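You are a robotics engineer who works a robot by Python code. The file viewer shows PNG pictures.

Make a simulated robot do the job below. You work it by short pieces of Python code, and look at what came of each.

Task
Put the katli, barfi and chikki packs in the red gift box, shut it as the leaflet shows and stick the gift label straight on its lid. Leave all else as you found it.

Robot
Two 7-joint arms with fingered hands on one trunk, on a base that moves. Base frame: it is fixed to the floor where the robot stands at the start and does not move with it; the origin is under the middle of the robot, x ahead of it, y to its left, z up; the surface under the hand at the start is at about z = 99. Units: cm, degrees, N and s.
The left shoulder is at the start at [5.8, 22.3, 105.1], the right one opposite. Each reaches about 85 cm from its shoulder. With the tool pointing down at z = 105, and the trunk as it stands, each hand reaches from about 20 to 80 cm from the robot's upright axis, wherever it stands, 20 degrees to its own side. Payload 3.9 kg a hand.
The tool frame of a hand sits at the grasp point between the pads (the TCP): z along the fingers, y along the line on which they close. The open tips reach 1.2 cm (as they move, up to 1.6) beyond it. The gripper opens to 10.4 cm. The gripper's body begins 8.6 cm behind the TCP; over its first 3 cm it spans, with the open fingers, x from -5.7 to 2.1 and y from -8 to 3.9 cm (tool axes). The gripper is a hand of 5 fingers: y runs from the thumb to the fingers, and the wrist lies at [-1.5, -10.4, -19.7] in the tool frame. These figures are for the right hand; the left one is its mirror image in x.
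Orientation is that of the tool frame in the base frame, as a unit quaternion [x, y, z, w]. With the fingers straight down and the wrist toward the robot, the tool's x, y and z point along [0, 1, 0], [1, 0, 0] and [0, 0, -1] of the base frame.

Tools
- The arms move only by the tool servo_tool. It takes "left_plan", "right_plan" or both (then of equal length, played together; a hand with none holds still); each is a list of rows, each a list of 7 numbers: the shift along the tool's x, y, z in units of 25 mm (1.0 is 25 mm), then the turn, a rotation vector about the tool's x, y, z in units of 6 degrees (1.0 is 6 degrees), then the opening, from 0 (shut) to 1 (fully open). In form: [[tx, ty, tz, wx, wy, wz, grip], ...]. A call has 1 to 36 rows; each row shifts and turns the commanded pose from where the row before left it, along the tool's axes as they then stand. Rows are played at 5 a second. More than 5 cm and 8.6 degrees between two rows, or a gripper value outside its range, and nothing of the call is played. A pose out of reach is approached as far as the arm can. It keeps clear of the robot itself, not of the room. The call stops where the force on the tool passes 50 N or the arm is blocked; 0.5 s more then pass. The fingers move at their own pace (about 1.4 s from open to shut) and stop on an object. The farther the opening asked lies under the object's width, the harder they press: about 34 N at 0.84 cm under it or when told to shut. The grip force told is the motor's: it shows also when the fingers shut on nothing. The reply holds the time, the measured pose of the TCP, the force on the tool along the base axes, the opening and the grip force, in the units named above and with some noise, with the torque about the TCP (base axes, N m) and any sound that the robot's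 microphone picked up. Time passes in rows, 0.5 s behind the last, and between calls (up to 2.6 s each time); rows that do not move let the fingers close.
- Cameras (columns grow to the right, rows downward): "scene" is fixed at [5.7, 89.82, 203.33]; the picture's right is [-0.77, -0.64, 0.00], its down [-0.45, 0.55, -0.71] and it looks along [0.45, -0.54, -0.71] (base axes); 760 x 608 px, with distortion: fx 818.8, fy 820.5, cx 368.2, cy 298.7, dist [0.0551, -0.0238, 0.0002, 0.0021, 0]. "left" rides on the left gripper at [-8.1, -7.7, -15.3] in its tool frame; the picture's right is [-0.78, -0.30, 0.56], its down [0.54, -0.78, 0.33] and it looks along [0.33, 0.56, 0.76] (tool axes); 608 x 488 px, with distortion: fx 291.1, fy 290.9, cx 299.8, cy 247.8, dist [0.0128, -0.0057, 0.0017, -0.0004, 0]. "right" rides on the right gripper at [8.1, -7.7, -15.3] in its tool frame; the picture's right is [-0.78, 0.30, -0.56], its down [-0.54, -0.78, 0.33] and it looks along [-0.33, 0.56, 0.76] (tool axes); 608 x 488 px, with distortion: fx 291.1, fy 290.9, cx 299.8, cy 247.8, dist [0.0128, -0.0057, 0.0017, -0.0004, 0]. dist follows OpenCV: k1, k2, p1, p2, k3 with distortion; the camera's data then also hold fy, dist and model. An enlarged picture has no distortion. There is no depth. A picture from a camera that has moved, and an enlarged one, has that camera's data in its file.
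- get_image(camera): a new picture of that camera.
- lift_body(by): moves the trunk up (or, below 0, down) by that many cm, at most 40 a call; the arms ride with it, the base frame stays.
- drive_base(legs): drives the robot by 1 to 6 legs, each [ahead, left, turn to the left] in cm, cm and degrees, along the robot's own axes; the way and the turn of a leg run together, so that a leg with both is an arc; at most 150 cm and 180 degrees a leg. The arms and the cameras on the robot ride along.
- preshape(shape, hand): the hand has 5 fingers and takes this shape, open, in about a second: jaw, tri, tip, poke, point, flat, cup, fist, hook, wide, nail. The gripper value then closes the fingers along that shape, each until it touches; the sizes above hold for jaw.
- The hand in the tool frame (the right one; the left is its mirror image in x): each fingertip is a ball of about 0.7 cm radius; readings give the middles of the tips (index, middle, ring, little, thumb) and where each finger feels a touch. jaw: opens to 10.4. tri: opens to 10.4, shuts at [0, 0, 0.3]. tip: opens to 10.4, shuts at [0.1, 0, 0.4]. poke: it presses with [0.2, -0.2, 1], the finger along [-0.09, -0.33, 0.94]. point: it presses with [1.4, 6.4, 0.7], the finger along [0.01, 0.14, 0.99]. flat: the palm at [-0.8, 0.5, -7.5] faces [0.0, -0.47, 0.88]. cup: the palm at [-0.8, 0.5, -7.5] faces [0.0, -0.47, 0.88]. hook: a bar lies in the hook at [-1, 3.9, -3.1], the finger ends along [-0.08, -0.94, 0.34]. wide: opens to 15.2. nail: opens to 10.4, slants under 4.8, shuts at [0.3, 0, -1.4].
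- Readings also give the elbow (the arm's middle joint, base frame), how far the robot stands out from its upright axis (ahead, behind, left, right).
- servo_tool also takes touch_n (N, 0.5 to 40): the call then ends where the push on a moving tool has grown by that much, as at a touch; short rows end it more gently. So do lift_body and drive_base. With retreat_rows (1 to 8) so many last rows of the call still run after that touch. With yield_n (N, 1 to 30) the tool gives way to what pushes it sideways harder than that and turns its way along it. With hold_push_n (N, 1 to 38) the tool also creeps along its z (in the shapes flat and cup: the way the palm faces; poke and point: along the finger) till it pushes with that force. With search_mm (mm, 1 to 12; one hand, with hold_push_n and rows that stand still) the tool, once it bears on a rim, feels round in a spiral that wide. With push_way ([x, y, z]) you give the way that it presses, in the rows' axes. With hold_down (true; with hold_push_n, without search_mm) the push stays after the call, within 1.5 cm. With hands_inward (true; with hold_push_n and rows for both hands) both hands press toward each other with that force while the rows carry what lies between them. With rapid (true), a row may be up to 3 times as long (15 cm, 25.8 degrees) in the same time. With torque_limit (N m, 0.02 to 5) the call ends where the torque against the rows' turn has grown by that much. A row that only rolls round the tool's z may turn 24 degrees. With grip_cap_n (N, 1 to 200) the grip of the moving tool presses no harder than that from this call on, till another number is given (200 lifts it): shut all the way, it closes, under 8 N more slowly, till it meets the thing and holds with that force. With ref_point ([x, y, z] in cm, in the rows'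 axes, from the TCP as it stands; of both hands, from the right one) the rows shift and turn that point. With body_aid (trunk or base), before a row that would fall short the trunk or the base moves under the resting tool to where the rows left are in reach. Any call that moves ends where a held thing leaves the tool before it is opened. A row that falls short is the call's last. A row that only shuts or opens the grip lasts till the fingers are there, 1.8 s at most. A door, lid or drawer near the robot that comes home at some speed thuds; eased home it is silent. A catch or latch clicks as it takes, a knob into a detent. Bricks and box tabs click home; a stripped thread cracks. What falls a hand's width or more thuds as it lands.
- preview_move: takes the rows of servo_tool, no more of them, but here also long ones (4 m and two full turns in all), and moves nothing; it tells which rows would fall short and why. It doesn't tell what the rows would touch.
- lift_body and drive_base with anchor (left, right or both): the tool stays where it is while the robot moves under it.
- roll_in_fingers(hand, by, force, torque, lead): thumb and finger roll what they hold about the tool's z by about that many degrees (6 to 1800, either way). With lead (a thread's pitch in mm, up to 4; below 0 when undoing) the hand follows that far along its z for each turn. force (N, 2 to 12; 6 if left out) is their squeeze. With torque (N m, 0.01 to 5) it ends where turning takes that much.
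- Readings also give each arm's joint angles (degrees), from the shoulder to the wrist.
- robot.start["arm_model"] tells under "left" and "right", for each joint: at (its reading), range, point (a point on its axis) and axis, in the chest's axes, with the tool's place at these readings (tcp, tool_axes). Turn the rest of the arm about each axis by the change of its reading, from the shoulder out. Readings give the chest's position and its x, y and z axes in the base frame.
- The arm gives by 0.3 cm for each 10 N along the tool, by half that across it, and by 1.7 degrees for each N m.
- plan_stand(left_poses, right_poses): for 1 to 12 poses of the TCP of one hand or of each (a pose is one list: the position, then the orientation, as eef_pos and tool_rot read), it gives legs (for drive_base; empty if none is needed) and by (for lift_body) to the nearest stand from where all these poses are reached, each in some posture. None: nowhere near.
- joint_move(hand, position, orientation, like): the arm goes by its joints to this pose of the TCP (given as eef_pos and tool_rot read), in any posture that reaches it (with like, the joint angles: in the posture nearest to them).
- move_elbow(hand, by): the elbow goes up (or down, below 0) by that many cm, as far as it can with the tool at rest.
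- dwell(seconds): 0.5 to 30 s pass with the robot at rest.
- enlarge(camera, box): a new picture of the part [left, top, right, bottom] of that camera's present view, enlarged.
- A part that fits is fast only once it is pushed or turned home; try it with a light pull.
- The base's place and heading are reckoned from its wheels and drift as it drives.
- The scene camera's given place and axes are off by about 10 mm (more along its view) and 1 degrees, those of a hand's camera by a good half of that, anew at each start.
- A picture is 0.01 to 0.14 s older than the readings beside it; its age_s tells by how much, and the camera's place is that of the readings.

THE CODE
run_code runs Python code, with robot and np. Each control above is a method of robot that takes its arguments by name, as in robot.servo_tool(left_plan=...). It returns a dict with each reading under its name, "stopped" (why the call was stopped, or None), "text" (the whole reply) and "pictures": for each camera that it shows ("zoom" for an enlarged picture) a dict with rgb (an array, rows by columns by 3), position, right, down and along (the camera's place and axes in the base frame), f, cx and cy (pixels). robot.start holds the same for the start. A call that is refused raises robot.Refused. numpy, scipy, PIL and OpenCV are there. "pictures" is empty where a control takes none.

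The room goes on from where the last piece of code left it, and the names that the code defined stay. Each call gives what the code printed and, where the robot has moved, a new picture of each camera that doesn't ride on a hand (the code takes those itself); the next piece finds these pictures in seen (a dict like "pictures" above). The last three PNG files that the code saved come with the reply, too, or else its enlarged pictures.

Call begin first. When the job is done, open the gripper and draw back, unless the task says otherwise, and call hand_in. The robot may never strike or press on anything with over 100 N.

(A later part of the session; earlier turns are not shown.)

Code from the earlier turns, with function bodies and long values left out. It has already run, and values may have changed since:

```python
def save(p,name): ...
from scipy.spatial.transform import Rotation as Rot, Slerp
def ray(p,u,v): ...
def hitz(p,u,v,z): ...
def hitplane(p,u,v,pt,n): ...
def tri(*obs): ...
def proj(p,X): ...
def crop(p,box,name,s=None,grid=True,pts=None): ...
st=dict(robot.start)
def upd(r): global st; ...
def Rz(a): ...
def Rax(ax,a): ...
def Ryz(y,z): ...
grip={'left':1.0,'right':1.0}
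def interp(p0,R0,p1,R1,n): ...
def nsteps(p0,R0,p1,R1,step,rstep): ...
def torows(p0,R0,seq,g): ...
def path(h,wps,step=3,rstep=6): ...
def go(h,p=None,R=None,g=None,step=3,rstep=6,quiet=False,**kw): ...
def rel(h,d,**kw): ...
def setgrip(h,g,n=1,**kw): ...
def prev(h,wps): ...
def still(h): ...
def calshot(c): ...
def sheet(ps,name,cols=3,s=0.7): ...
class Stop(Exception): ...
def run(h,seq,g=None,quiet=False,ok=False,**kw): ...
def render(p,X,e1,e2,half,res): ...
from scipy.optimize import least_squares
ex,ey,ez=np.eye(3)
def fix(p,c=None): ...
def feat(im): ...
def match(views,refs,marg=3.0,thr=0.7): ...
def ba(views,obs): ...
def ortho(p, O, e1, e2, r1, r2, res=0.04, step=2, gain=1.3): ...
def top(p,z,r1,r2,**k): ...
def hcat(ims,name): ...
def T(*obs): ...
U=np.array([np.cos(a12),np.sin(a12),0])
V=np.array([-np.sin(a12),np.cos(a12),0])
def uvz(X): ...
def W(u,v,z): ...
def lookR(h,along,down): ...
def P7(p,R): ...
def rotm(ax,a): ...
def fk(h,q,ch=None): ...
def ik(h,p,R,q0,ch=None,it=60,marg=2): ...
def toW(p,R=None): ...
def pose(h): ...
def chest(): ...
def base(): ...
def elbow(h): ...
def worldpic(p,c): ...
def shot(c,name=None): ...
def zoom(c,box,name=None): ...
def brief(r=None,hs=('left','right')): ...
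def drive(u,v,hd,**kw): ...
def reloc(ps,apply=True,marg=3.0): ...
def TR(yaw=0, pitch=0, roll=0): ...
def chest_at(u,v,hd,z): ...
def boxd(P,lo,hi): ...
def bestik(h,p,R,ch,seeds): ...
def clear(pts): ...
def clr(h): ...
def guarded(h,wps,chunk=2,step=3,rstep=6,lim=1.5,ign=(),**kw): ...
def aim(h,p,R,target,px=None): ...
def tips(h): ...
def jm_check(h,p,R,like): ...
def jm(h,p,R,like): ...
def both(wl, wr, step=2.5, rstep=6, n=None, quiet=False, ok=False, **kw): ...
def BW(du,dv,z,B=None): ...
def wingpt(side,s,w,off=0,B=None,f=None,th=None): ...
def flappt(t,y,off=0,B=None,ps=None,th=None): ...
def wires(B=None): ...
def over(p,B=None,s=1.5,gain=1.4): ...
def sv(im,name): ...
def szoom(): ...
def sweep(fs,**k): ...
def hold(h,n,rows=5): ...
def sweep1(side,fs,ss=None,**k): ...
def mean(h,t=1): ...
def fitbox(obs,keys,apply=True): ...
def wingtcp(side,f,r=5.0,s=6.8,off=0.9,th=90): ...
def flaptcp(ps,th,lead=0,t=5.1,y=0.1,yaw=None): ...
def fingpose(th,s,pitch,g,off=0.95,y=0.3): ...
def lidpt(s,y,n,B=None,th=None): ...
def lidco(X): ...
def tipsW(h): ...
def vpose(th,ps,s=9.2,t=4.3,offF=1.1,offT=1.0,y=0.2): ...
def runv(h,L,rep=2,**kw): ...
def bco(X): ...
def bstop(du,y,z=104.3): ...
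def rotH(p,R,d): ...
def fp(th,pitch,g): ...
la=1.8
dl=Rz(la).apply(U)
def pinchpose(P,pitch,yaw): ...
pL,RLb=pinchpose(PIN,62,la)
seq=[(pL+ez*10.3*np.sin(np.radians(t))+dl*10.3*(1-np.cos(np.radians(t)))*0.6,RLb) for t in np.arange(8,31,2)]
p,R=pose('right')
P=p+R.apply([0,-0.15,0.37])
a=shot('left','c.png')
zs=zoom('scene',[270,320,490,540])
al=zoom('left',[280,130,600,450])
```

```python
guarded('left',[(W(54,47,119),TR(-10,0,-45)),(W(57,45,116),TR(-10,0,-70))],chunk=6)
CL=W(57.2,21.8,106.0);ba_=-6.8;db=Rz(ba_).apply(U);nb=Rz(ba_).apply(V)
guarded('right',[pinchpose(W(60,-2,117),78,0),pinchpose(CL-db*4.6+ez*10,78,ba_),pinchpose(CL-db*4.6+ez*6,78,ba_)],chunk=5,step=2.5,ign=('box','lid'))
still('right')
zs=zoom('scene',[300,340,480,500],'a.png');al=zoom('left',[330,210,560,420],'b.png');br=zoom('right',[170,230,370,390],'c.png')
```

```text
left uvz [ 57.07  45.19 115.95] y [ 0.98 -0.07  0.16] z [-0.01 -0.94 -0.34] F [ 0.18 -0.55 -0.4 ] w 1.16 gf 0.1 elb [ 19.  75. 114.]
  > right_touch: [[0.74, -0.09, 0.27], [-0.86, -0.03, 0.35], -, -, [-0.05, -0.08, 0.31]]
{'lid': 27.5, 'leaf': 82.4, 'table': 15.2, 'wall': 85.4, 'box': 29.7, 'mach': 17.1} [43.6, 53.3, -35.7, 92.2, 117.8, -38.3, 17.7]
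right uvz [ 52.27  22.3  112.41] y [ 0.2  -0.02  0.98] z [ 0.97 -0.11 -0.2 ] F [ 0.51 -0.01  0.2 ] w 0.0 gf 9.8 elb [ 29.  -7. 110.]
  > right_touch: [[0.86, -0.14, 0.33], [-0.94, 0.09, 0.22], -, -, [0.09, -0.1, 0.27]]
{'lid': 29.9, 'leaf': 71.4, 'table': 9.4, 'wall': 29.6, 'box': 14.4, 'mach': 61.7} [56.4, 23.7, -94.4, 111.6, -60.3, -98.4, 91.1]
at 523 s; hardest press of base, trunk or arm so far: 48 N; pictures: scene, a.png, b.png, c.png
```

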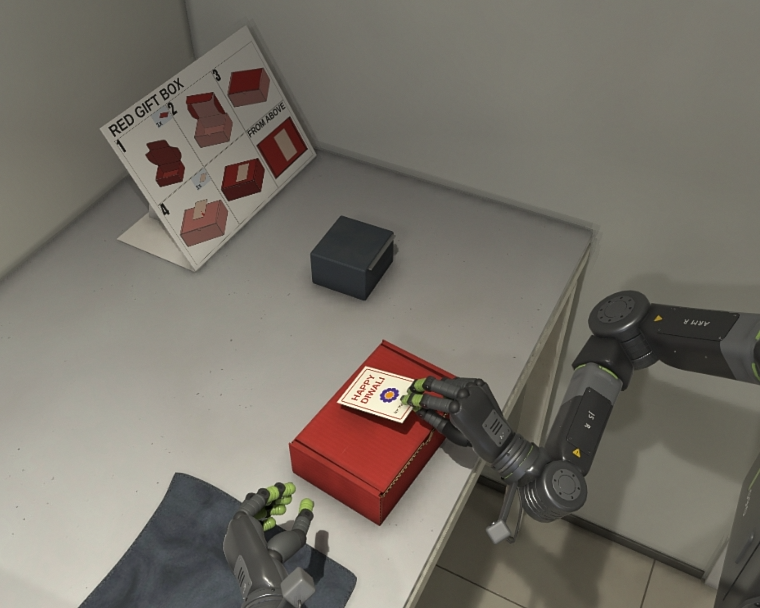

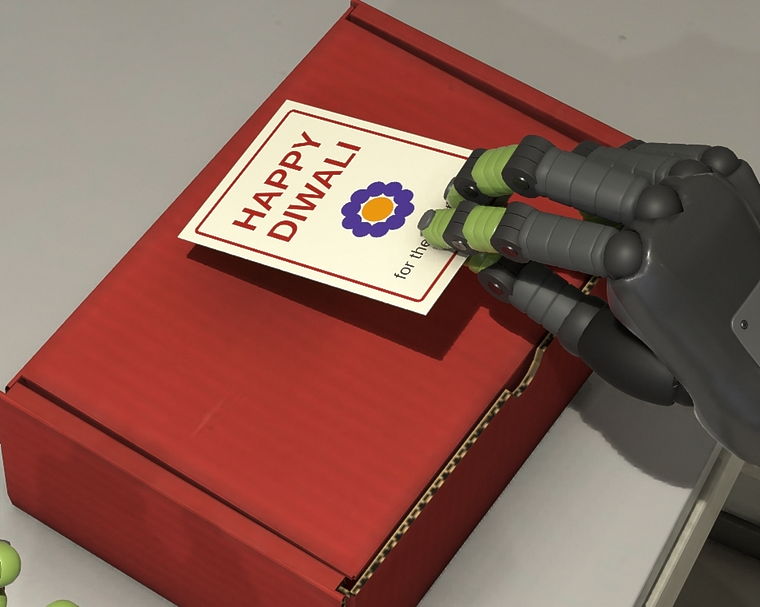

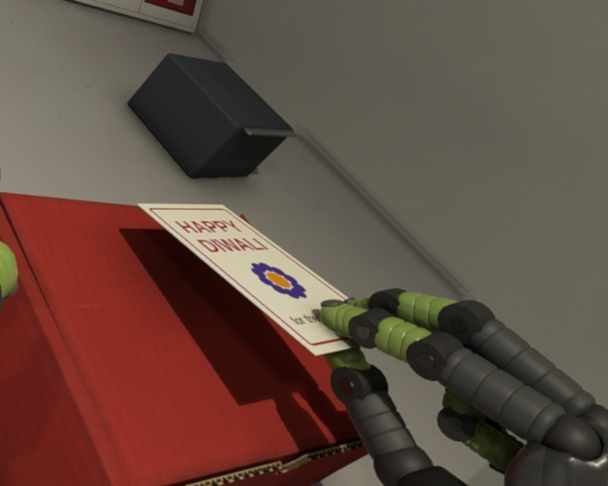

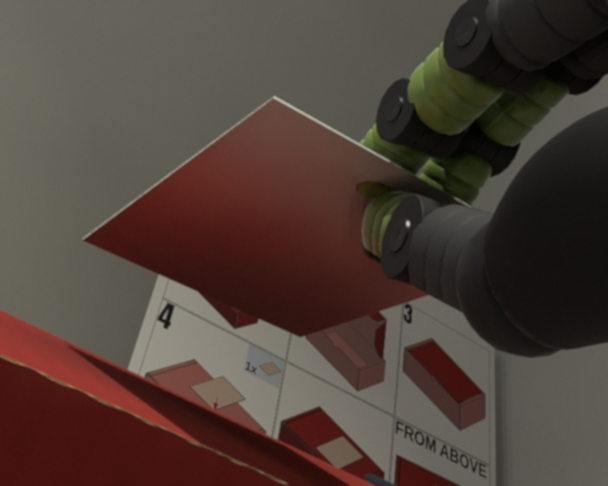

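```python
LC=dict(BL=(5.715,3.78,0),BR=(5.715,-3.78,0),FL=(-5.715,3.78,0),FR=(-5.715,-3.78,0))
def fitlabel(obs,c0,R0):
    def f(x):
        R=Rot.from_rotvec(x[3:])*R0
        return np.concatenate([proj(fix(p),c0+x[:3]+R.apply(LC[n]))[0]-(u,v) for p,n,u,v in obs])
    r=least_squares(f,np.zeros(6));R=Rot.from_rotvec(r.x[3:])*R0;c=c0+r.x[:3]
    e=(Rz(12+ba_).inv()*R).as_euler('ZYX',degrees=True)
    print('centre off',Rz(12+ba_).inv().apply(c-CL),'yaw,pitch,roll',e,'res',r.fun.round(1));return c,R
obs=[(zs,'BL',178,237),(zs,'BR',287,100),(zs,'FL',425,315),(al,'BL',138,204),(al,'BR',222,204),(al,'FL',314,355),(br,'BL',83,238),(br,'BR',303,336),(br,'FL',274,97)]
c,Rlab=fitlabel(obs,CL+ez*5,Rz(12+ba_))
for n in('BL','BR','FL'): print(n,[uvz(x) if i==0 else x for i,x in enumerate(T(*[(p,u,v) for p,m,u,v in obs if m==n]))])
p,R=pose('right');HL=(R.inv().apply(c-p),R.inv()*Rlab);print(HL[0],HL[1].as_matrix())
```

```text
centre off [-0.42  0.33  5.11] yaw,pitch,roll [ 0.55 16.41 -3.56] res [-1.1  1.3 -0.4  1.7 -0.9  4.8 -1.4 -2.2 -0.6 -1.1 -0.  -2.   2.7  1.5  0.2 -0.5  2.4 -0.3]
BL [array([ 62.53,  25.37, 109.29]), array([0.09, 0.08, 0.08])]
BR [array([ 61.92,  17.78, 109.71]), array([0.05, 0.05, 0.04])]
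FL [array([ 51.73,  26.48, 112.49]), array([0.13, 0.1 , 0.08])]
[ 0.39 -0.36  4.72] [[ 0.    1.    0.06]
 [-0.08 -0.06  1.  ]
 [ 1.   -0.01  0.08]]
at 523 s; hardest press of base, trunk or arm so far: 48 N; pictures: none, as the robot has not moved
```

```python
ZL=106.12
FAR=CL+db*5.715;FAR[2]=ZL
def labpose(pitch,h=0,dy=0,dx=0,yaw=0):
    Rl_=Rz(12+ba_+yaw)*Rax(ey,pitch);c=FAR+ez*h+nb*dy+db*dx-Rl_.apply([5.715,0,0])
    R=Rl_*HL[1].inv();return c-R.apply(HL[0]),R
p,R=labpose(21,0.6);print(uvz(p),uvz(R.apply(ez)))
guarded('right',[(p,R)],chunk=8,step=0.5,rstep=1.5,ign=('box','lid'))
r=upd(robot.preshape(shape='poke',hand='left'));brief(r,('left',));print(st['left_fingertips'])
still('right')
zs=zoom('scene',[300,340,480,500],'a.png');al=zoom('left',[330,230,560,440],'b.png');br=zoom('right',[170,230,370,390],'c.png')
```

```text
[ 53.13  21.91 110.44] [ 0.95 -0.12 -0.29]
right uvz [ 53.3   22.09 110.43] y [ 0.28 -0.1   0.96] z [ 0.95 -0.13 -0.29] F [-0.41 -0.01  0.2 ] w 0.0 gf 9.4 elb [ 29.  -6. 109.]
  > right_touch: [[0.78, -0.06, 0.29], [-0.85, 0.02, 0.28], -, -, [0.1, -0.12, 0.29]]
{'lid': 29.3, 'leaf': 71.5, 'table': 8.8, 'wall': 30.3, 'box': 13.8, 'mach': 60.8} [54.8, 22.4, -92.4, 109.5, -56.1, -99.6, 94.0]
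left uvz [ 56.99  45.13 115.94] y [ 0.98 -0.07  0.16] z [-0.01 -0.94 -0.34] F [ 0.05 -0.22  0.5 ] w 0.0 gf 0.0 elb [ 19.  74. 113.]
  > right_touch: [[0.8, -0.14, 0.27], [-0.97, 0.05, 0.31], -, -, [0.12, -0.11, 0.25]]
[[-0.24, 0.41, 0.45], [0.82, -0.38, -4.13], [2.45, -0.76, -5.0], [3.81, -0.93, -5.39], [-1.04, 0.06, -3.72]]
at 526 s; hardest press of base, trunk or arm so far: 48 N; pictures: scene, a.png, b.png, c.png
```

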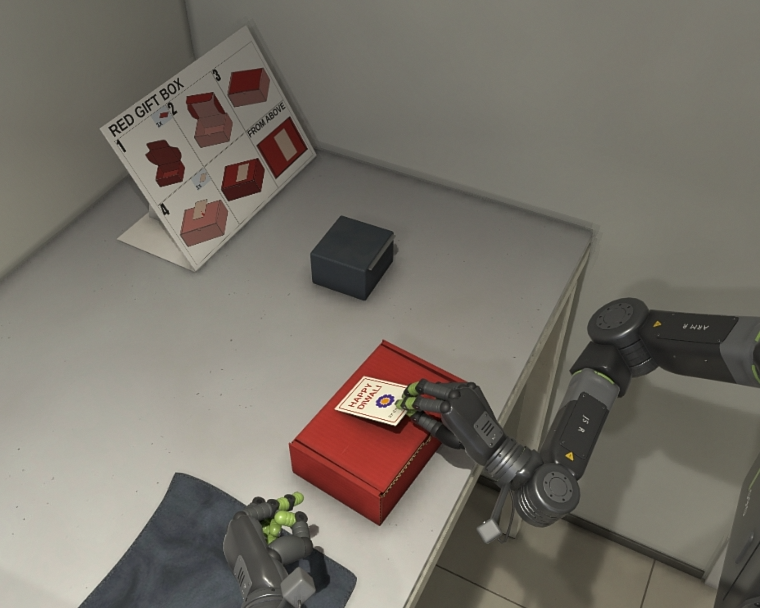

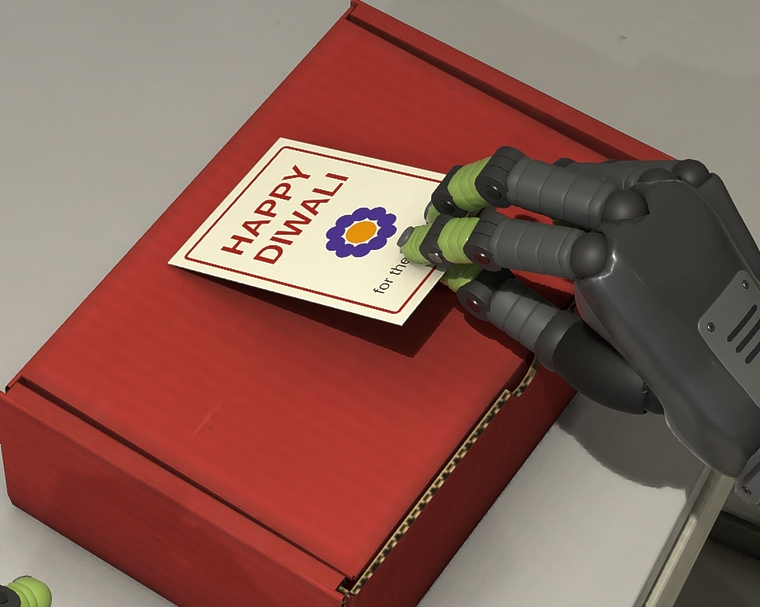

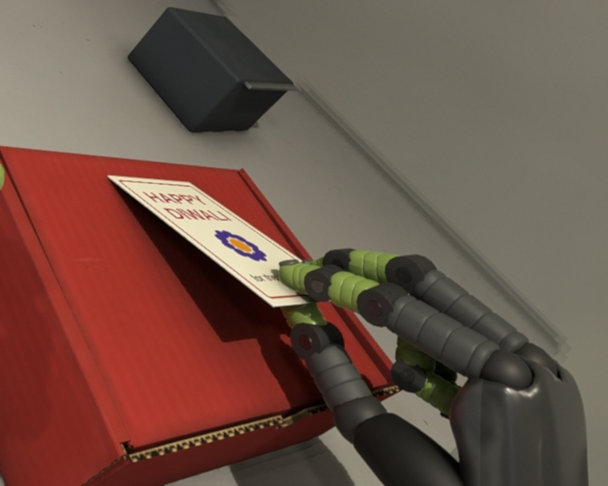

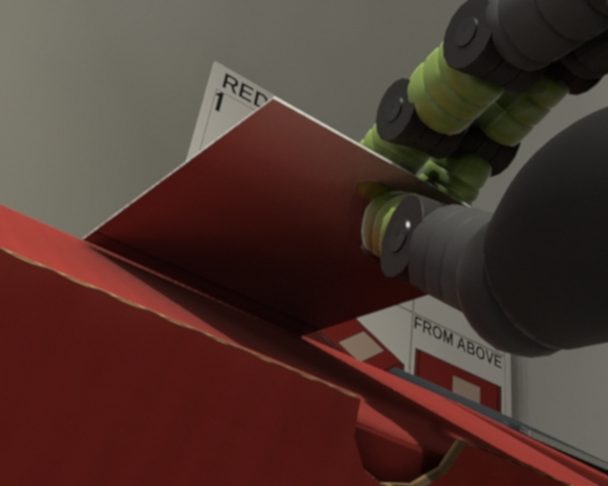

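```python
obs=[(zs,'BL',167,263),(zs,'BR',279,138),(zs,'FL',401,325),(al,'BL',108,176),(al,'BR',191,182),(al,'FL',271,306),(br,'BL',84,238),(br,'BR',303,336),(br,'FL',274,98)]
c,Rlab=fitlabel(obs,CL+ez*2.5,Rz(12+ba_)*Rax(ey,20))
print('far edge',Rz(12+ba_).inv().apply(c+Rlab.apply([5.715,0,0])-FAR))
hcat([ortho(zs,CL+ez*0.1,db,nb,(-10,10),(-14,14),res=0.03,gain=1.1,step=2)],'a.png')
```

```text
centre off [ 0.44 -0.02  2.76] yaw,pitch,roll [-0.1  20.99  0.35] res [ 0.9 -0.8  2.  -0.3  0.3  2.8  0.1 -2.5 -2.  -1.4  2.6 -2.1 -0.2  1.4 -1.4 -0.5 -0.   0.1]
far edge [ 0.06 -0.03  0.6 ]
at 526 s; hardest press of base, trunk or arm so far: 48 N; pictures: a.png
```

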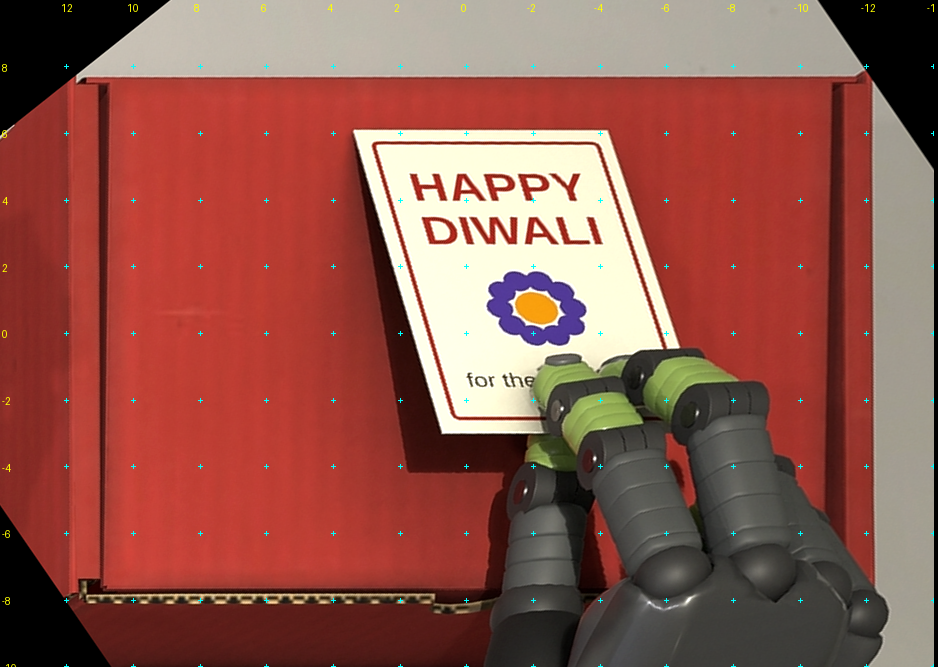

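```python
p,R=labpose(21,0.0);run('right',path('right',[(p,R)],step=0.15))
p,R=pose('right');p,R=labpose(21,0.0)
P0=p+R.apply([0,-0.05,0.3])
seq=[]
for k in np.linspace(0,1,9)[1:]:
    P=FAR+Rax(nb,-5*k).apply(P0-FAR);Rr=Rax(nb,4*k)*R
    seq.append((P-Rr.apply([0,-0.05,0.3]),Rr))
print(uvz(P0),uvz(P),uvz(Rr.apply(ez)))
r=run('right',seq,touch_n=3)
Rp=TR(-55,0,-8)
PT=np.array([-0.2,-0.2,1.0])
def poke(P,R=None):
    R=R or Rp;return P-R.apply(PT),R
tgt=FAR-db*1.0+ez*0.35
prev('left',[poke(tgt+ez*10+V*8),poke(tgt+ez*2),poke(tgt-ez*1)])
guarded('left',[(W(58,42,121),TR(-25,0,-45)),poke(tgt+ez*10+V*6),poke(tgt+ez*2)],chunk=5,step=2.5,ign=('box','lid'))
print(st['left_fingertips'],tips('left')[0])
zs=zoom('scene',[300,340,480,500],'a.png');al=shot('left','b.png');br=zoom('right',[170,200,400,390],'c.png')
```

```text
right uvz [ 53.04  21.69 109.84] y [ 0.27 -0.09  0.96] z [ 0.95 -0.12 -0.28] F [-0.24  1.18  0.2 ] w 0.0 gf 9.4 elb [ 29.  -6. 109.]
  > right_touch: [[0.74, -0.15, 0.36], [-0.91, -0.02, 0.28], -, -, [0.11, -0.09, 0.27]]
[ 53.4   21.88 109.71] [ 53.13  21.91 108.87] [ 0.93 -0.12 -0.35]
right uvz [ 52.8   21.89 109.01] y [ 0.34 -0.11  0.93] z [ 0.93 -0.13 -0.35] F [0.75 1.47 0.4 ] w 0.0 gf 10.1 elb [ 28.  -7. 108.]
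  > right_touch: [[0.82, -0.09, 0.36], [-0.89, 0.02, 0.49], -, -, [-0.03, -0.09, 0.27]]
every row is in reach
left fingertips at the last pose, as now bent (base frame): [[56.2, 34.4, 106.3], [56.5, 36.2, 111.1], [57.4, 37.7, 111.7], [58.0, 38.8, 112.3], [55.6, 34.9, 110.6]]
left uvz [ 61.94  21.19 109.49] y [ 0.57 -0.82  0.11] z [-0.   -0.14 -0.99] F [-0.11  0.43 -1.1 ] w 0.0 gf 0.1 elb [ 36.  54. 122.]
  > right_touch: [[0.78, -0.09, 0.45], [-0.91, -0.03, 0.41], -, -, [0.09, -0.11, 0.23]]
{'lid': 3.6, 'leaf': 59.1, 'table': 18.0, 'wall': 70.4, 'box': 16.3, 'mach': 30.2} [79.0, 11.7, -67.2, 64.2, 80.7, -60.5, -7.4]
[[-0.27, -0.01, 0.24], [0.9, -0.48, -4.69], [2.43, -0.71, -5.49], [3.74, -0.88, -6.18], [-0.54, -0.34, -4.08]] [ 61.71  21.02 109.27]
at 536 s; hardest press of base, trunk or arm so far: 48 N; pictures: scene, a.png, b.png, c.png
```

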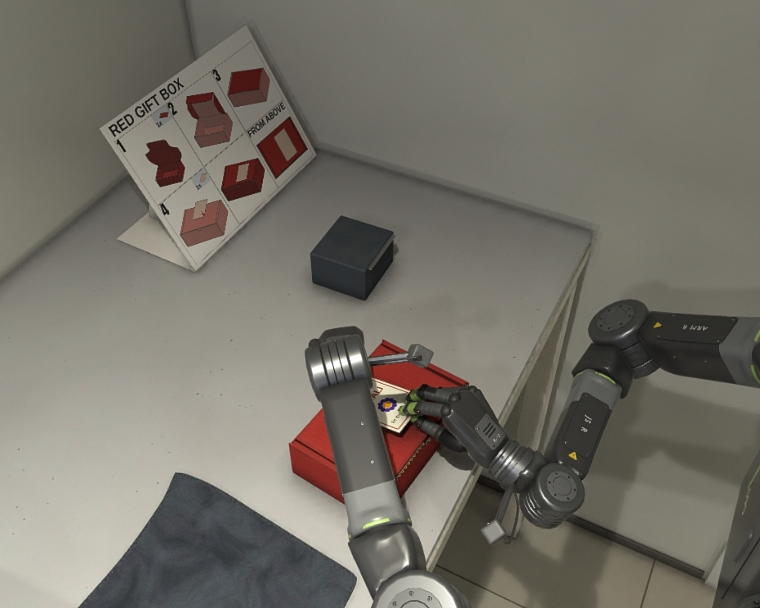

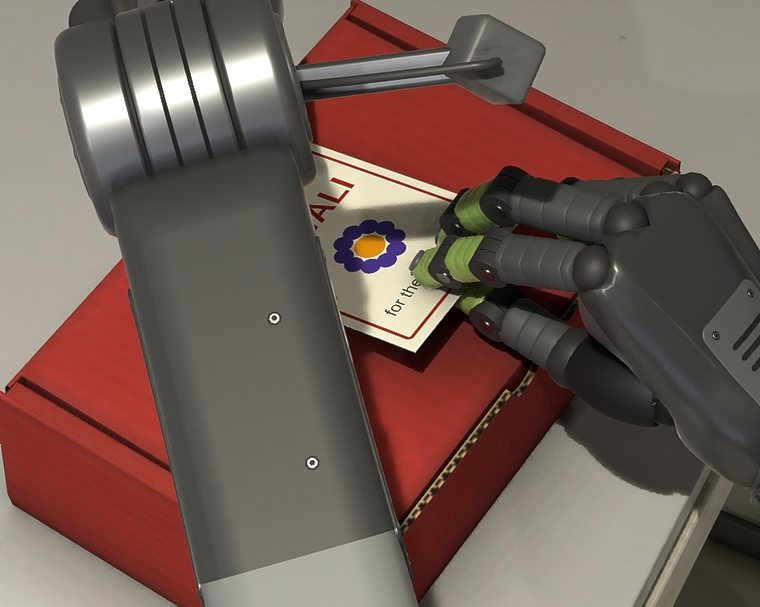

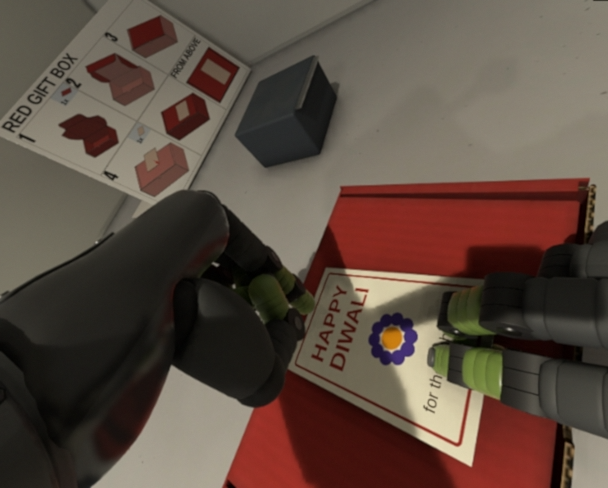

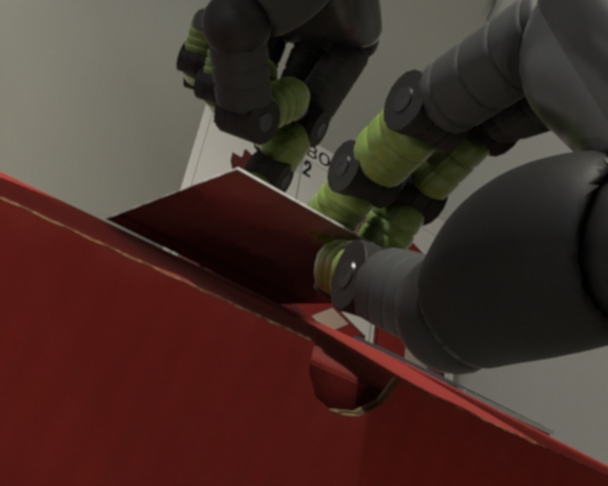

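```python
r=go('left',*poke(tgt-ez*0.7+db*0.15),step=0.15,touch_n=2.5)
mean('left',1.0);print(tips('left')[0])
al=zoom('left',[240,220,540,480],'b.png');br=zoom('right',[170,200,400,390],'c.png')
```

```text
STOPPED: stopped in row 15 (left hand): the force on the tool changed by as much as was asked; the commanded pose now lies on the row's line, as far along as the tool got
left uvz [ 62.28  21.37 107.83] y [ 0.58 -0.81  0.11] z [-0.   -0.14 -0.99] F [0.55 0.59 0.1 ] w 0.0 gf 0.0 elb [ 36.  54. 121.]
  > left_touch: [[-0.38, 0.15, 0.98], -, -, -, -]
  > right_touch: [[0.79, 0.0, 0.49], [-0.89, 0.07, 0.39], -, -, [0.19, -0.1, 0.16]]
  > stopped in row 15 (left hand): the force on the tool changed by as much as was asked; the commanded pose now lies on the row's line, as far along as the tool got
left uvz [ 62.25  21.41 107.87] y [ 0.58 -0.81  0.11] z [-0.   -0.14 -0.99] F [ 0.11 -0.85 -1.  ] w 0.0 gf 0.1 elb [ 36.  54. 121.]
right uvz [ 52.77  21.77 108.9 ] y [ 0.34 -0.11  0.93] z [ 0.93 -0.12 -0.35] F [-1.35  0.82  0.5 ] w 0.0 gf 10.4 elb [ 29.  -6. 109.]
  > left_touch: [[-0.33, 0.65, 1.19], -, -, -, -]
  > right_touch: [[0.79, 0.01, 0.53], [-0.93, 0.14, 0.36], -, -, [0.12, -0.13, 0.15]]
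[ 62.3   20.98 107.53]
at 541 s; hardest press of base, trunk or arm so far: 48 N; pictures: scene, b.png, c.png
```

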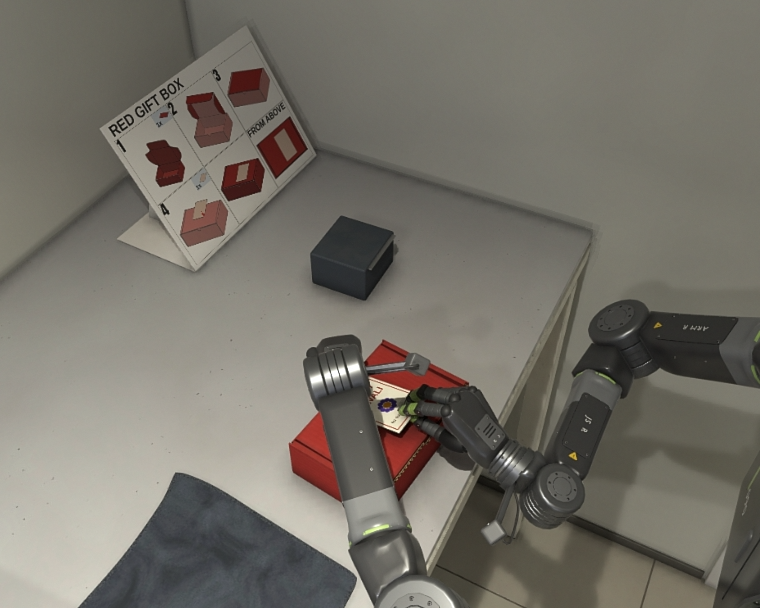

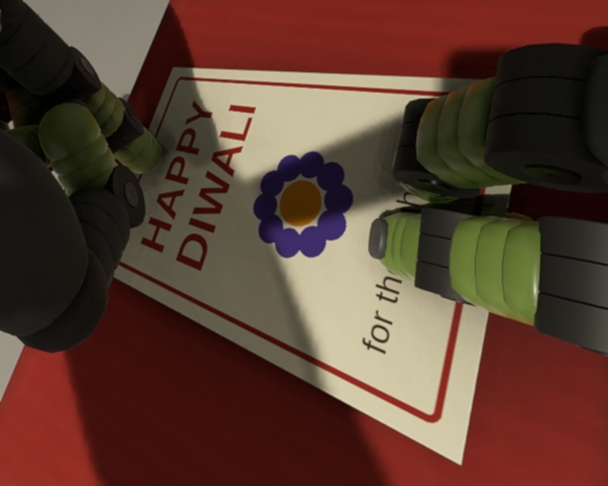

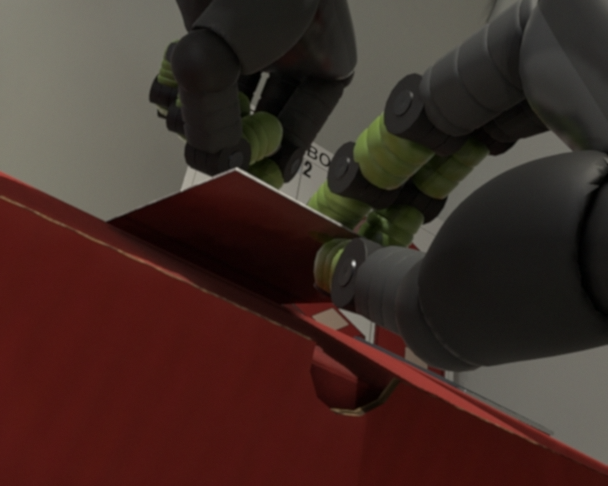

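```python
grip['left']=0.0
def holdz(h,n,rows=5):
    way=pose(h)[1].inv().apply(-ez)
    r=upd(robot.servo_tool(**{h+'_plan':[[0,0,0,0,0,0,grip[h]]]*rows},hold_push_n=n,hold_down=True,push_way=[float(x) for x in way]));brief(r,(h,));return r
holdz('left',3,8)
p,R=pose('right')
run('right',[(p+R.apply([0,0.15,0]),R),(p+R.apply([0,0.3,0]),R),(p+R.apply([0,0.3,0]),R)],g=0.09)
al=zoom('left',[240,220,540,480],'a.png')
p,R=pose('right')
run('right',path('right',[(p-db*1.0,R)],step=0.15))
al=zoom('left',[240,220,540,480],'b.png');br=zoom('right',[170,200,400,390],'c.png')
```

```text
left uvz [ 62.3   21.4  107.82] y [ 0.58 -0.81  0.11] z [ 0.   -0.14 -0.99] F [0.28 0.35 3.4 ] w 0.0 gf 0.0 elb [ 36.  54. 121.]
  > left_touch: [[-0.51, 0.21, 1.0], -, -, -, -]
  > right_touch: [[0.88, -0.16, 0.31], [-0.81, 0.0, 0.41], -, -, [0.07, -0.15, 0.2]]
right uvz [ 52.96  21.9  109.2 ] y [ 0.34 -0.11  0.93] z [ 0.93 -0.12 -0.35] F [ 0.23 -0.36 -1.  ] w 0.78 gf 0.0 elb [ 29.  -6. 108.]
  > left_touch: [[-0.46, 0.36, 0.91], -, -, -, -]
right uvz [ 51.93  22.05 109.16] y [ 0.34 -0.11  0.93] z [ 0.93 -0.12 -0.35] F [ 0.15 -0.24  0.  ] w 0.78 gf 0.0 elb [ 28.  -6. 107.]
  > left_touch: [[-0.39, 0.57, 1.14], -, -, -, -]
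at 551 s; hardest press of base, trunk or arm so far: 48 N; pictures: scene, a.png, b.png, c.png
```

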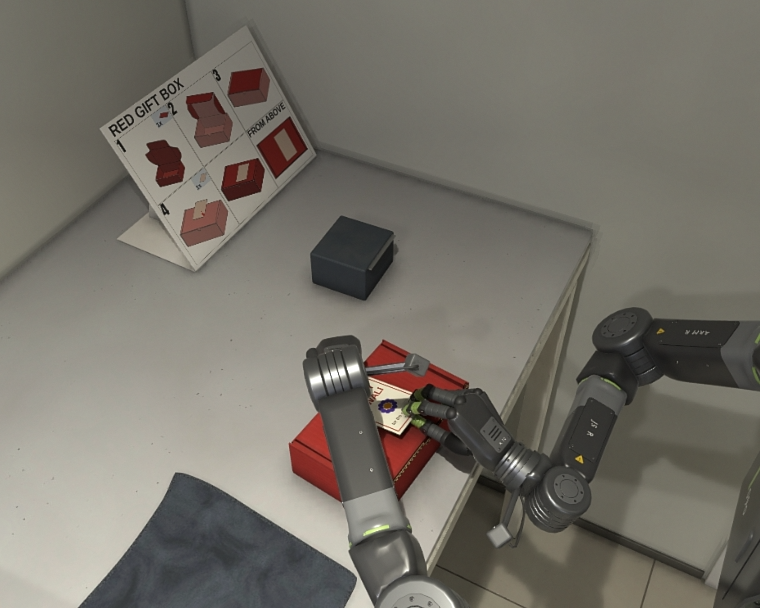

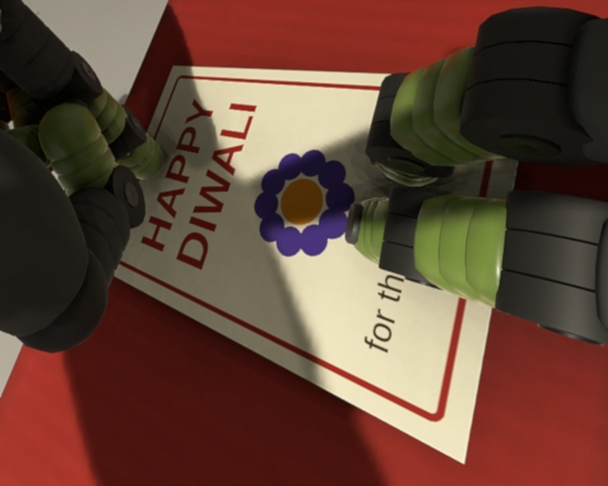

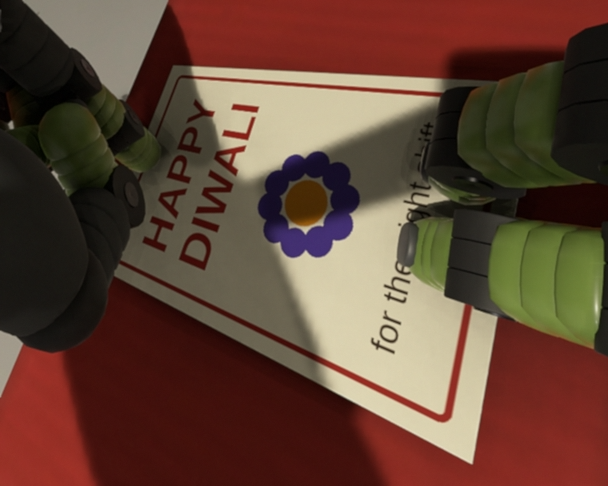

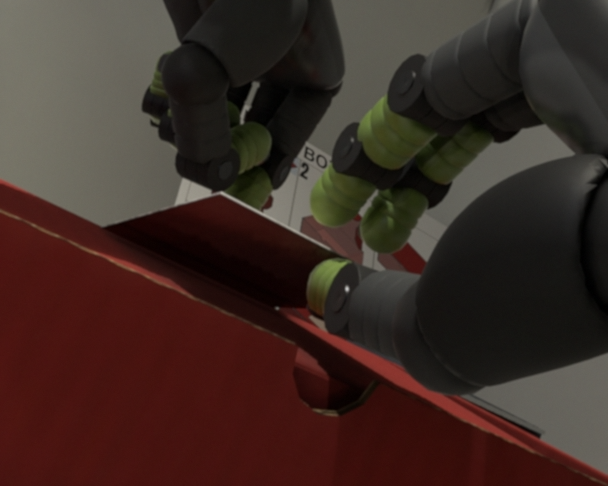

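```python
p,R=pose('right')
run('right',path('right',[(p-db*2.5,R)],step=0.15))
mean('left',1.0)
al=zoom('left',[240,220,540,480],'b.png');br=zoom('right',[170,200,400,390],'c.png')
a=shot('left')
hcat([ortho(a,CL+ez*0.15,db,nb,(-10,10),(-14,14),res=0.03,gain=1.3,step=2)],'a.png')
```

```text
right uvz [ 49.54  22.3  109.22] y [ 0.34 -0.11  0.93] z [ 0.93 -0.12 -0.35] F [-0.09 -0.39  0.  ] w 0.98 gf 0.1 elb [ 26.  -6. 106.]
  > left_touch: [[-0.49, 0.31, 1.07], -, -, -, -]
left uvz [ 62.22  21.26 107.63] y [ 0.58 -0.81  0.11] z [ 0.   -0.14 -0.99] F [ 0.33 -0.79  2.5 ] w 0.0 gf 0.0 elb [ 36.  54. 120.]
right uvz [ 49.51  22.31 109.21] y [ 0.34 -0.11  0.93] z [ 0.93 -0.13 -0.35] F [0.08 0.8  0.1 ] w 0.98 gf 0.1 elb [ 26.  -6. 105.]
  > left_touch: [[-0.5, 0.24, 1.07], -, -, -, -]
at 556 s; hardest press of base, trunk or arm so far: 48 N; pictures: scene, b.png, c.png, a.png
```

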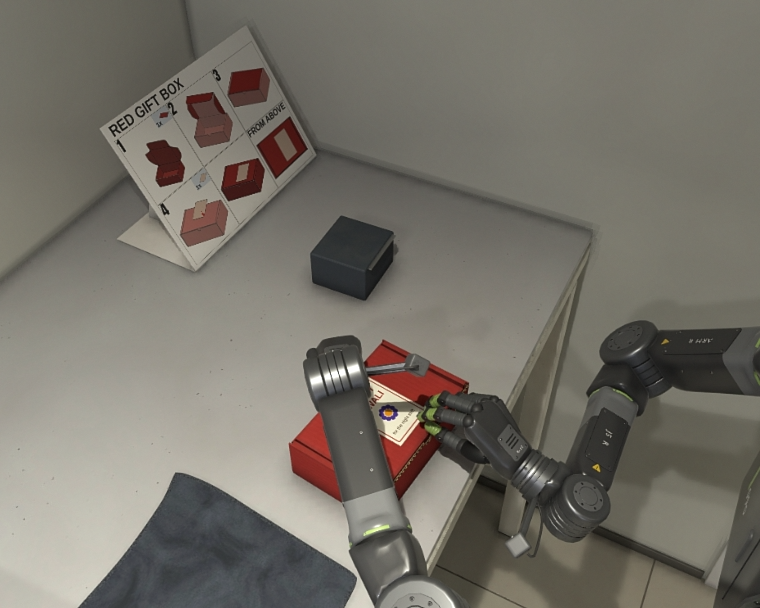

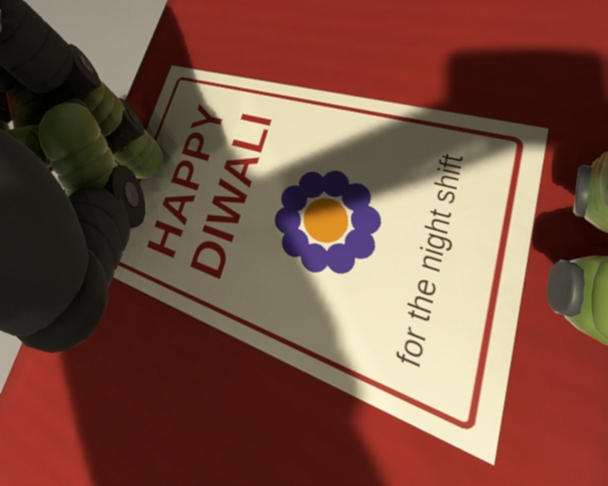

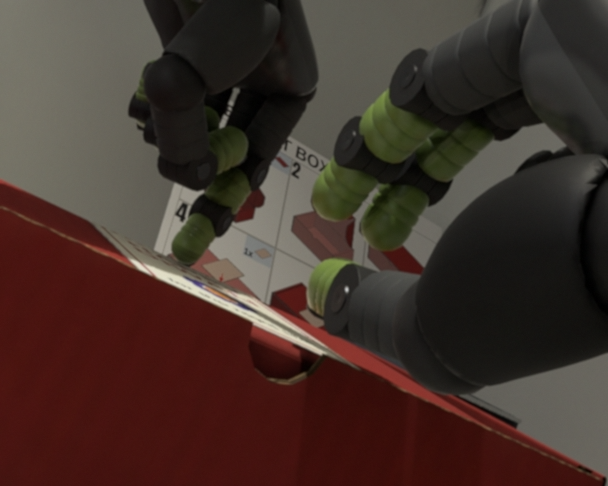

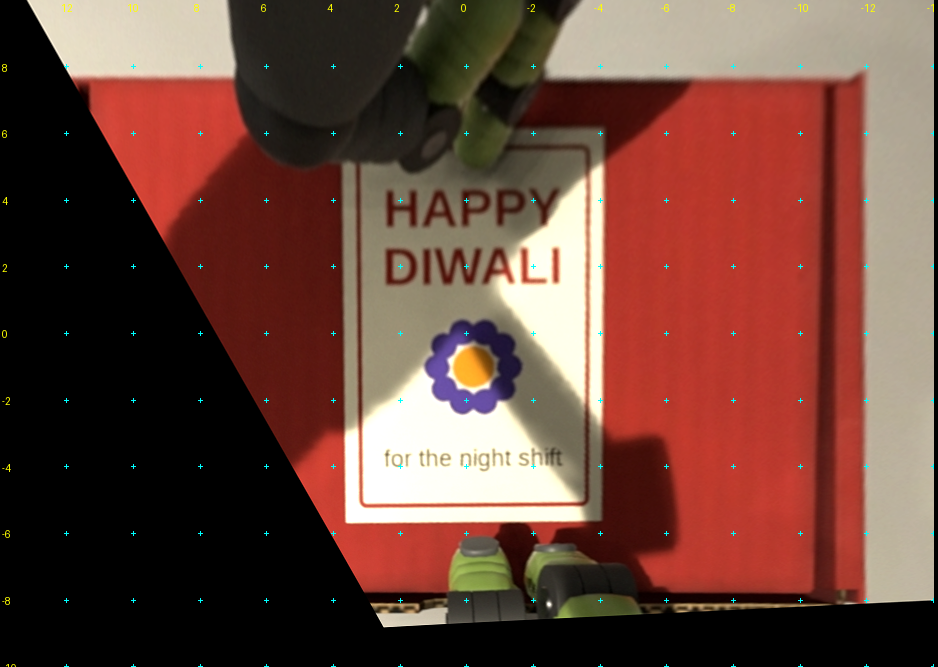

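```python
p,R=pose('right')
guarded('right',[(p-db*2+ez*2,R),(W(47,12,116),TR(0,55)),(W(50,-2,119),TR(10,35))],chunk=5,step=2,ign=('box','lid'))
def pressat(dx,dy,n=10,rows=7):
    P=CL+db*dx+nb*dy;P[2]=106.3
    p,R=pose('left');up=p.copy();up[2]=max(p[2],108.6)
    run('left',path('left',[(up,R),poke(P+ez*1.3),poke(P+ez*0.5)],step=1.2),quiet=True)
    r=run('left',path('left',[poke(P-ez*0.6)],step=0.15),quiet=True,touch_n=3) if False else None
    way=pose('left')[1].inv().apply(-ez)
    r=upd(robot.servo_tool(left_plan=[[0,0,0,0,0,0,0.0]]*rows,hold_push_n=n,push_way=[float(x) for x in way]))
    print((dx,dy),'tip',tips('left')[0],'F',st['left_contact_force'],r['stopped'],[l for l in r['text'].split('\n') if 'sound' in l or 'heard' in l or 'push' in l])
    if r['stopped']: raise Stop(r['stopped'])
pressat(0,0,10,10)
a=shot('left','b.png')
```

```text
right uvz [ 47.11  12.16 115.89] y [ 0.57 -0.    0.82] z [ 0.82 -0.   -0.57] F [ 0.52  0.91 -0.1 ] w 0.98 gf 0.1 elb [ 21. -18. 111.]
  > left_touch: [[-0.54, -0.52, 0.8], -, -, -, -]
  > right hand out of reach, approached as far as the arm can: row 3 (row 3: joint 4 at its end (1 is at the shoulder); short by 0.4 cm and 1.0 degrees)
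Traceback (most recent call last):
  File "code95", line 3, in <module>
    guarded('right',[(p-db*2+ez*2,R),(W(47,12,116),TR(0,55)),(W(50,-2,119),TR(10,35))],chunk=5,step=2,ign=('box','lid'))
    ~~~~~~~^^^^^^^^^^^^^^^^^^^^^^^^^^^^^^^^^^^^^^^^^^^^^^^^^^^^^^^^^^^^^^^^^^^^^^^^^^^^^^^^^^^^^^^^^^^^^^^^^^^^^^^^^^^^^
  File "code27", line 14, in guarded
    if 'out of reach' in r['text']: brief(r,(h,));raise Stop('reach')
                                                  ^^^^^^^^^^^^^^^^^^^
Stop: reach
at 559 s; hardest press of base, trunk or arm so far: 48 N; pictures: scene
```

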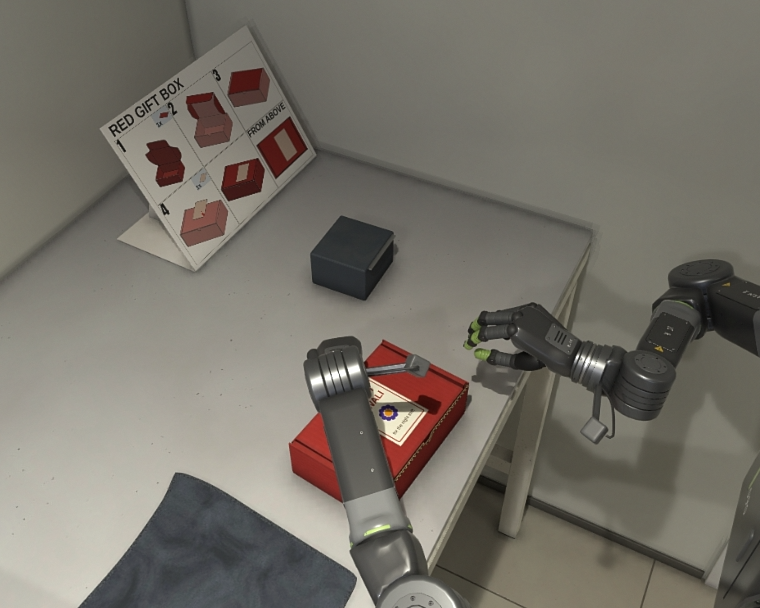

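```python
guarded('right',[(W(54,2,118),TR(10,40)),(W(55,-5,119),TR(10,30))],chunk=4,step=2)
def pressat(dx,dy,n=10,rows=8):
    P=CL+db*dx+nb*dy;P[2]=106.35
    p,R=pose('left');up=p.copy();up[2]=max(p[2],108.7)
    run('left',path('left',[(up,R),poke(P+ez*1.3),poke(P+ez*0.4)],step=1.2),quiet=True)
    way=pose('left')[1].inv().apply(-ez)
    r=upd(robot.servo_tool(left_plan=[[0,0,0,0,0,0,0.0]]*rows,hold_push_n=n,push_way=[float(x) for x in way]))
    print((dx,dy),'tip',tips('left')[0],'F',st['left_contact_force'],r['stopped'],[l for l in r['text'].split('\n') if 'sound' in l or 'heard' in l or 'push' in l])
    if r['stopped']: raise Stop(r['stopped'])
pressat(0,0,10,10)
a=shot('left','b.png');b=shot('right','c.png')
```

```text
right uvz [ 54.78  -4.88 119.07] y [0.85 0.17 0.49] z [ 0.5  -0.   -0.87] F [-0.36 -0.23  0.5 ] w 0.98 gf 0.0 elb [ 14. -26. 124.]
  > left_touch: [[-0.52, 0.47, 1.07], -, -, -, -]
{'lid': 28.6, 'leaf': 72.4, 'table': 28.2, 'wall': 9.4, 'box': 28.2, 'mach': 89.0} [66.7, 75.2, -55.1, 120.5, 45.9, -51.7, 43.2]
(0, 0) tip [ 57.22  21.76 107.15] F [2.7, -0.9, 7.5] None []
at 569 s; hardest press of base, trunk or arm so far: 48 N; pictures: scene, b.png, c.png
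```

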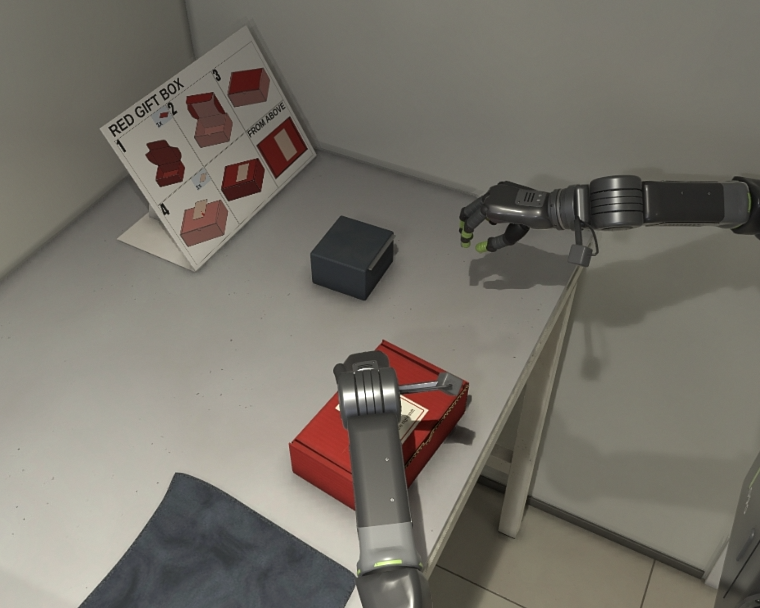

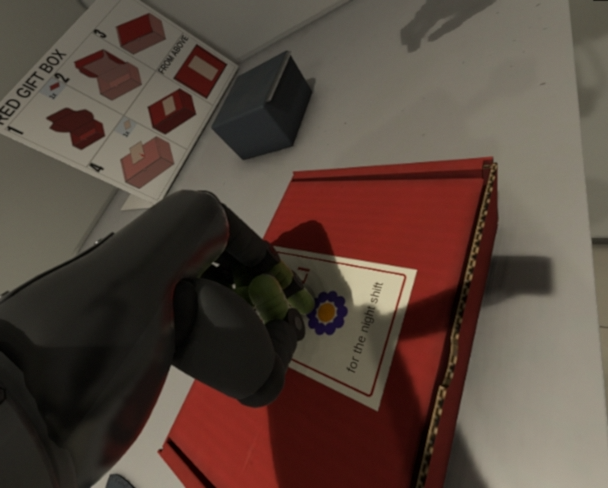

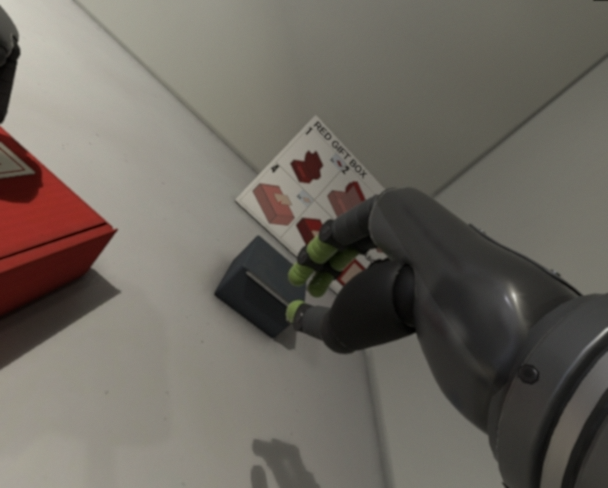

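```python
for dx,dy in[(4.5,0),(4.6,2.6),(0,2.6),(-4.4,2.6),(-4.4,0),(-4.4,-2.8),(0,-2.8),(4.6,-2.8),(2.2,0),(-2.2,0),(0,0)]:
    pressat(dx,dy,12,10)
p,R=pose('left')
go('left',p+ez*2,R,step=0.5)
a=shot('left');hcat([ortho(a,CL+ez*0.15,db,nb,(-10,10),(-14,14),res=0.03,gain=1.3,step=2)],'a.png')
```

```text
(4.5, 0) tip [ 61.57  21.25 107.31] F [2.8, -1.8, 11.7] None []
(4.6, 2.6) tip [ 62.14  24.04 107.25] F [-2.7, 1.4, 13.4] None []
(0, 2.6) tip [ 57.48  24.29 107.08] F [-1.2, 1.6, 12.1] None []
(-4.4, 2.6) tip [ 53.28  24.86 106.93] F [-0.2, 0.4, 12.6] None []
(-4.4, 0) tip [ 52.93  22.21 106.91] F [0.6, 1.6, 13.1] None []
(-4.4, -2.8) tip [ 52.56  19.68 106.84] F [-1.2, 1.4, 11.7] None []
(0, -2.8) tip [ 57.04  18.77 107.16] F [-1.5, 2.2, 11.4] None []
(4.6, -2.8) tip [ 61.59  18.28 107.09] F [1.7, -0.9, 11.6] None []
(2.2, 0) tip [ 58.96  21.82 107.13] F [-3.4, 2.5, 12.4] None []
(-2.2, 0) tip [ 55.18  22.07 106.94] F [-0.2, 1.8, 11.6] None []
(0, 0) tip [ 57.48  21.59 107.15] F [0.7, 0.8, 12.9] None []
left uvz [ 57.33  21.65 108.44] y [ 0.57 -0.81  0.11] z [-0.   -0.13 -0.99] F [0.07 0.29 0.4 ] w 0.0 gf 0.1 elb [ 34.  57. 118.]
at 615 s; hardest press of base, trunk or arm so far: 48 N; pictures: scene, a.png
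```

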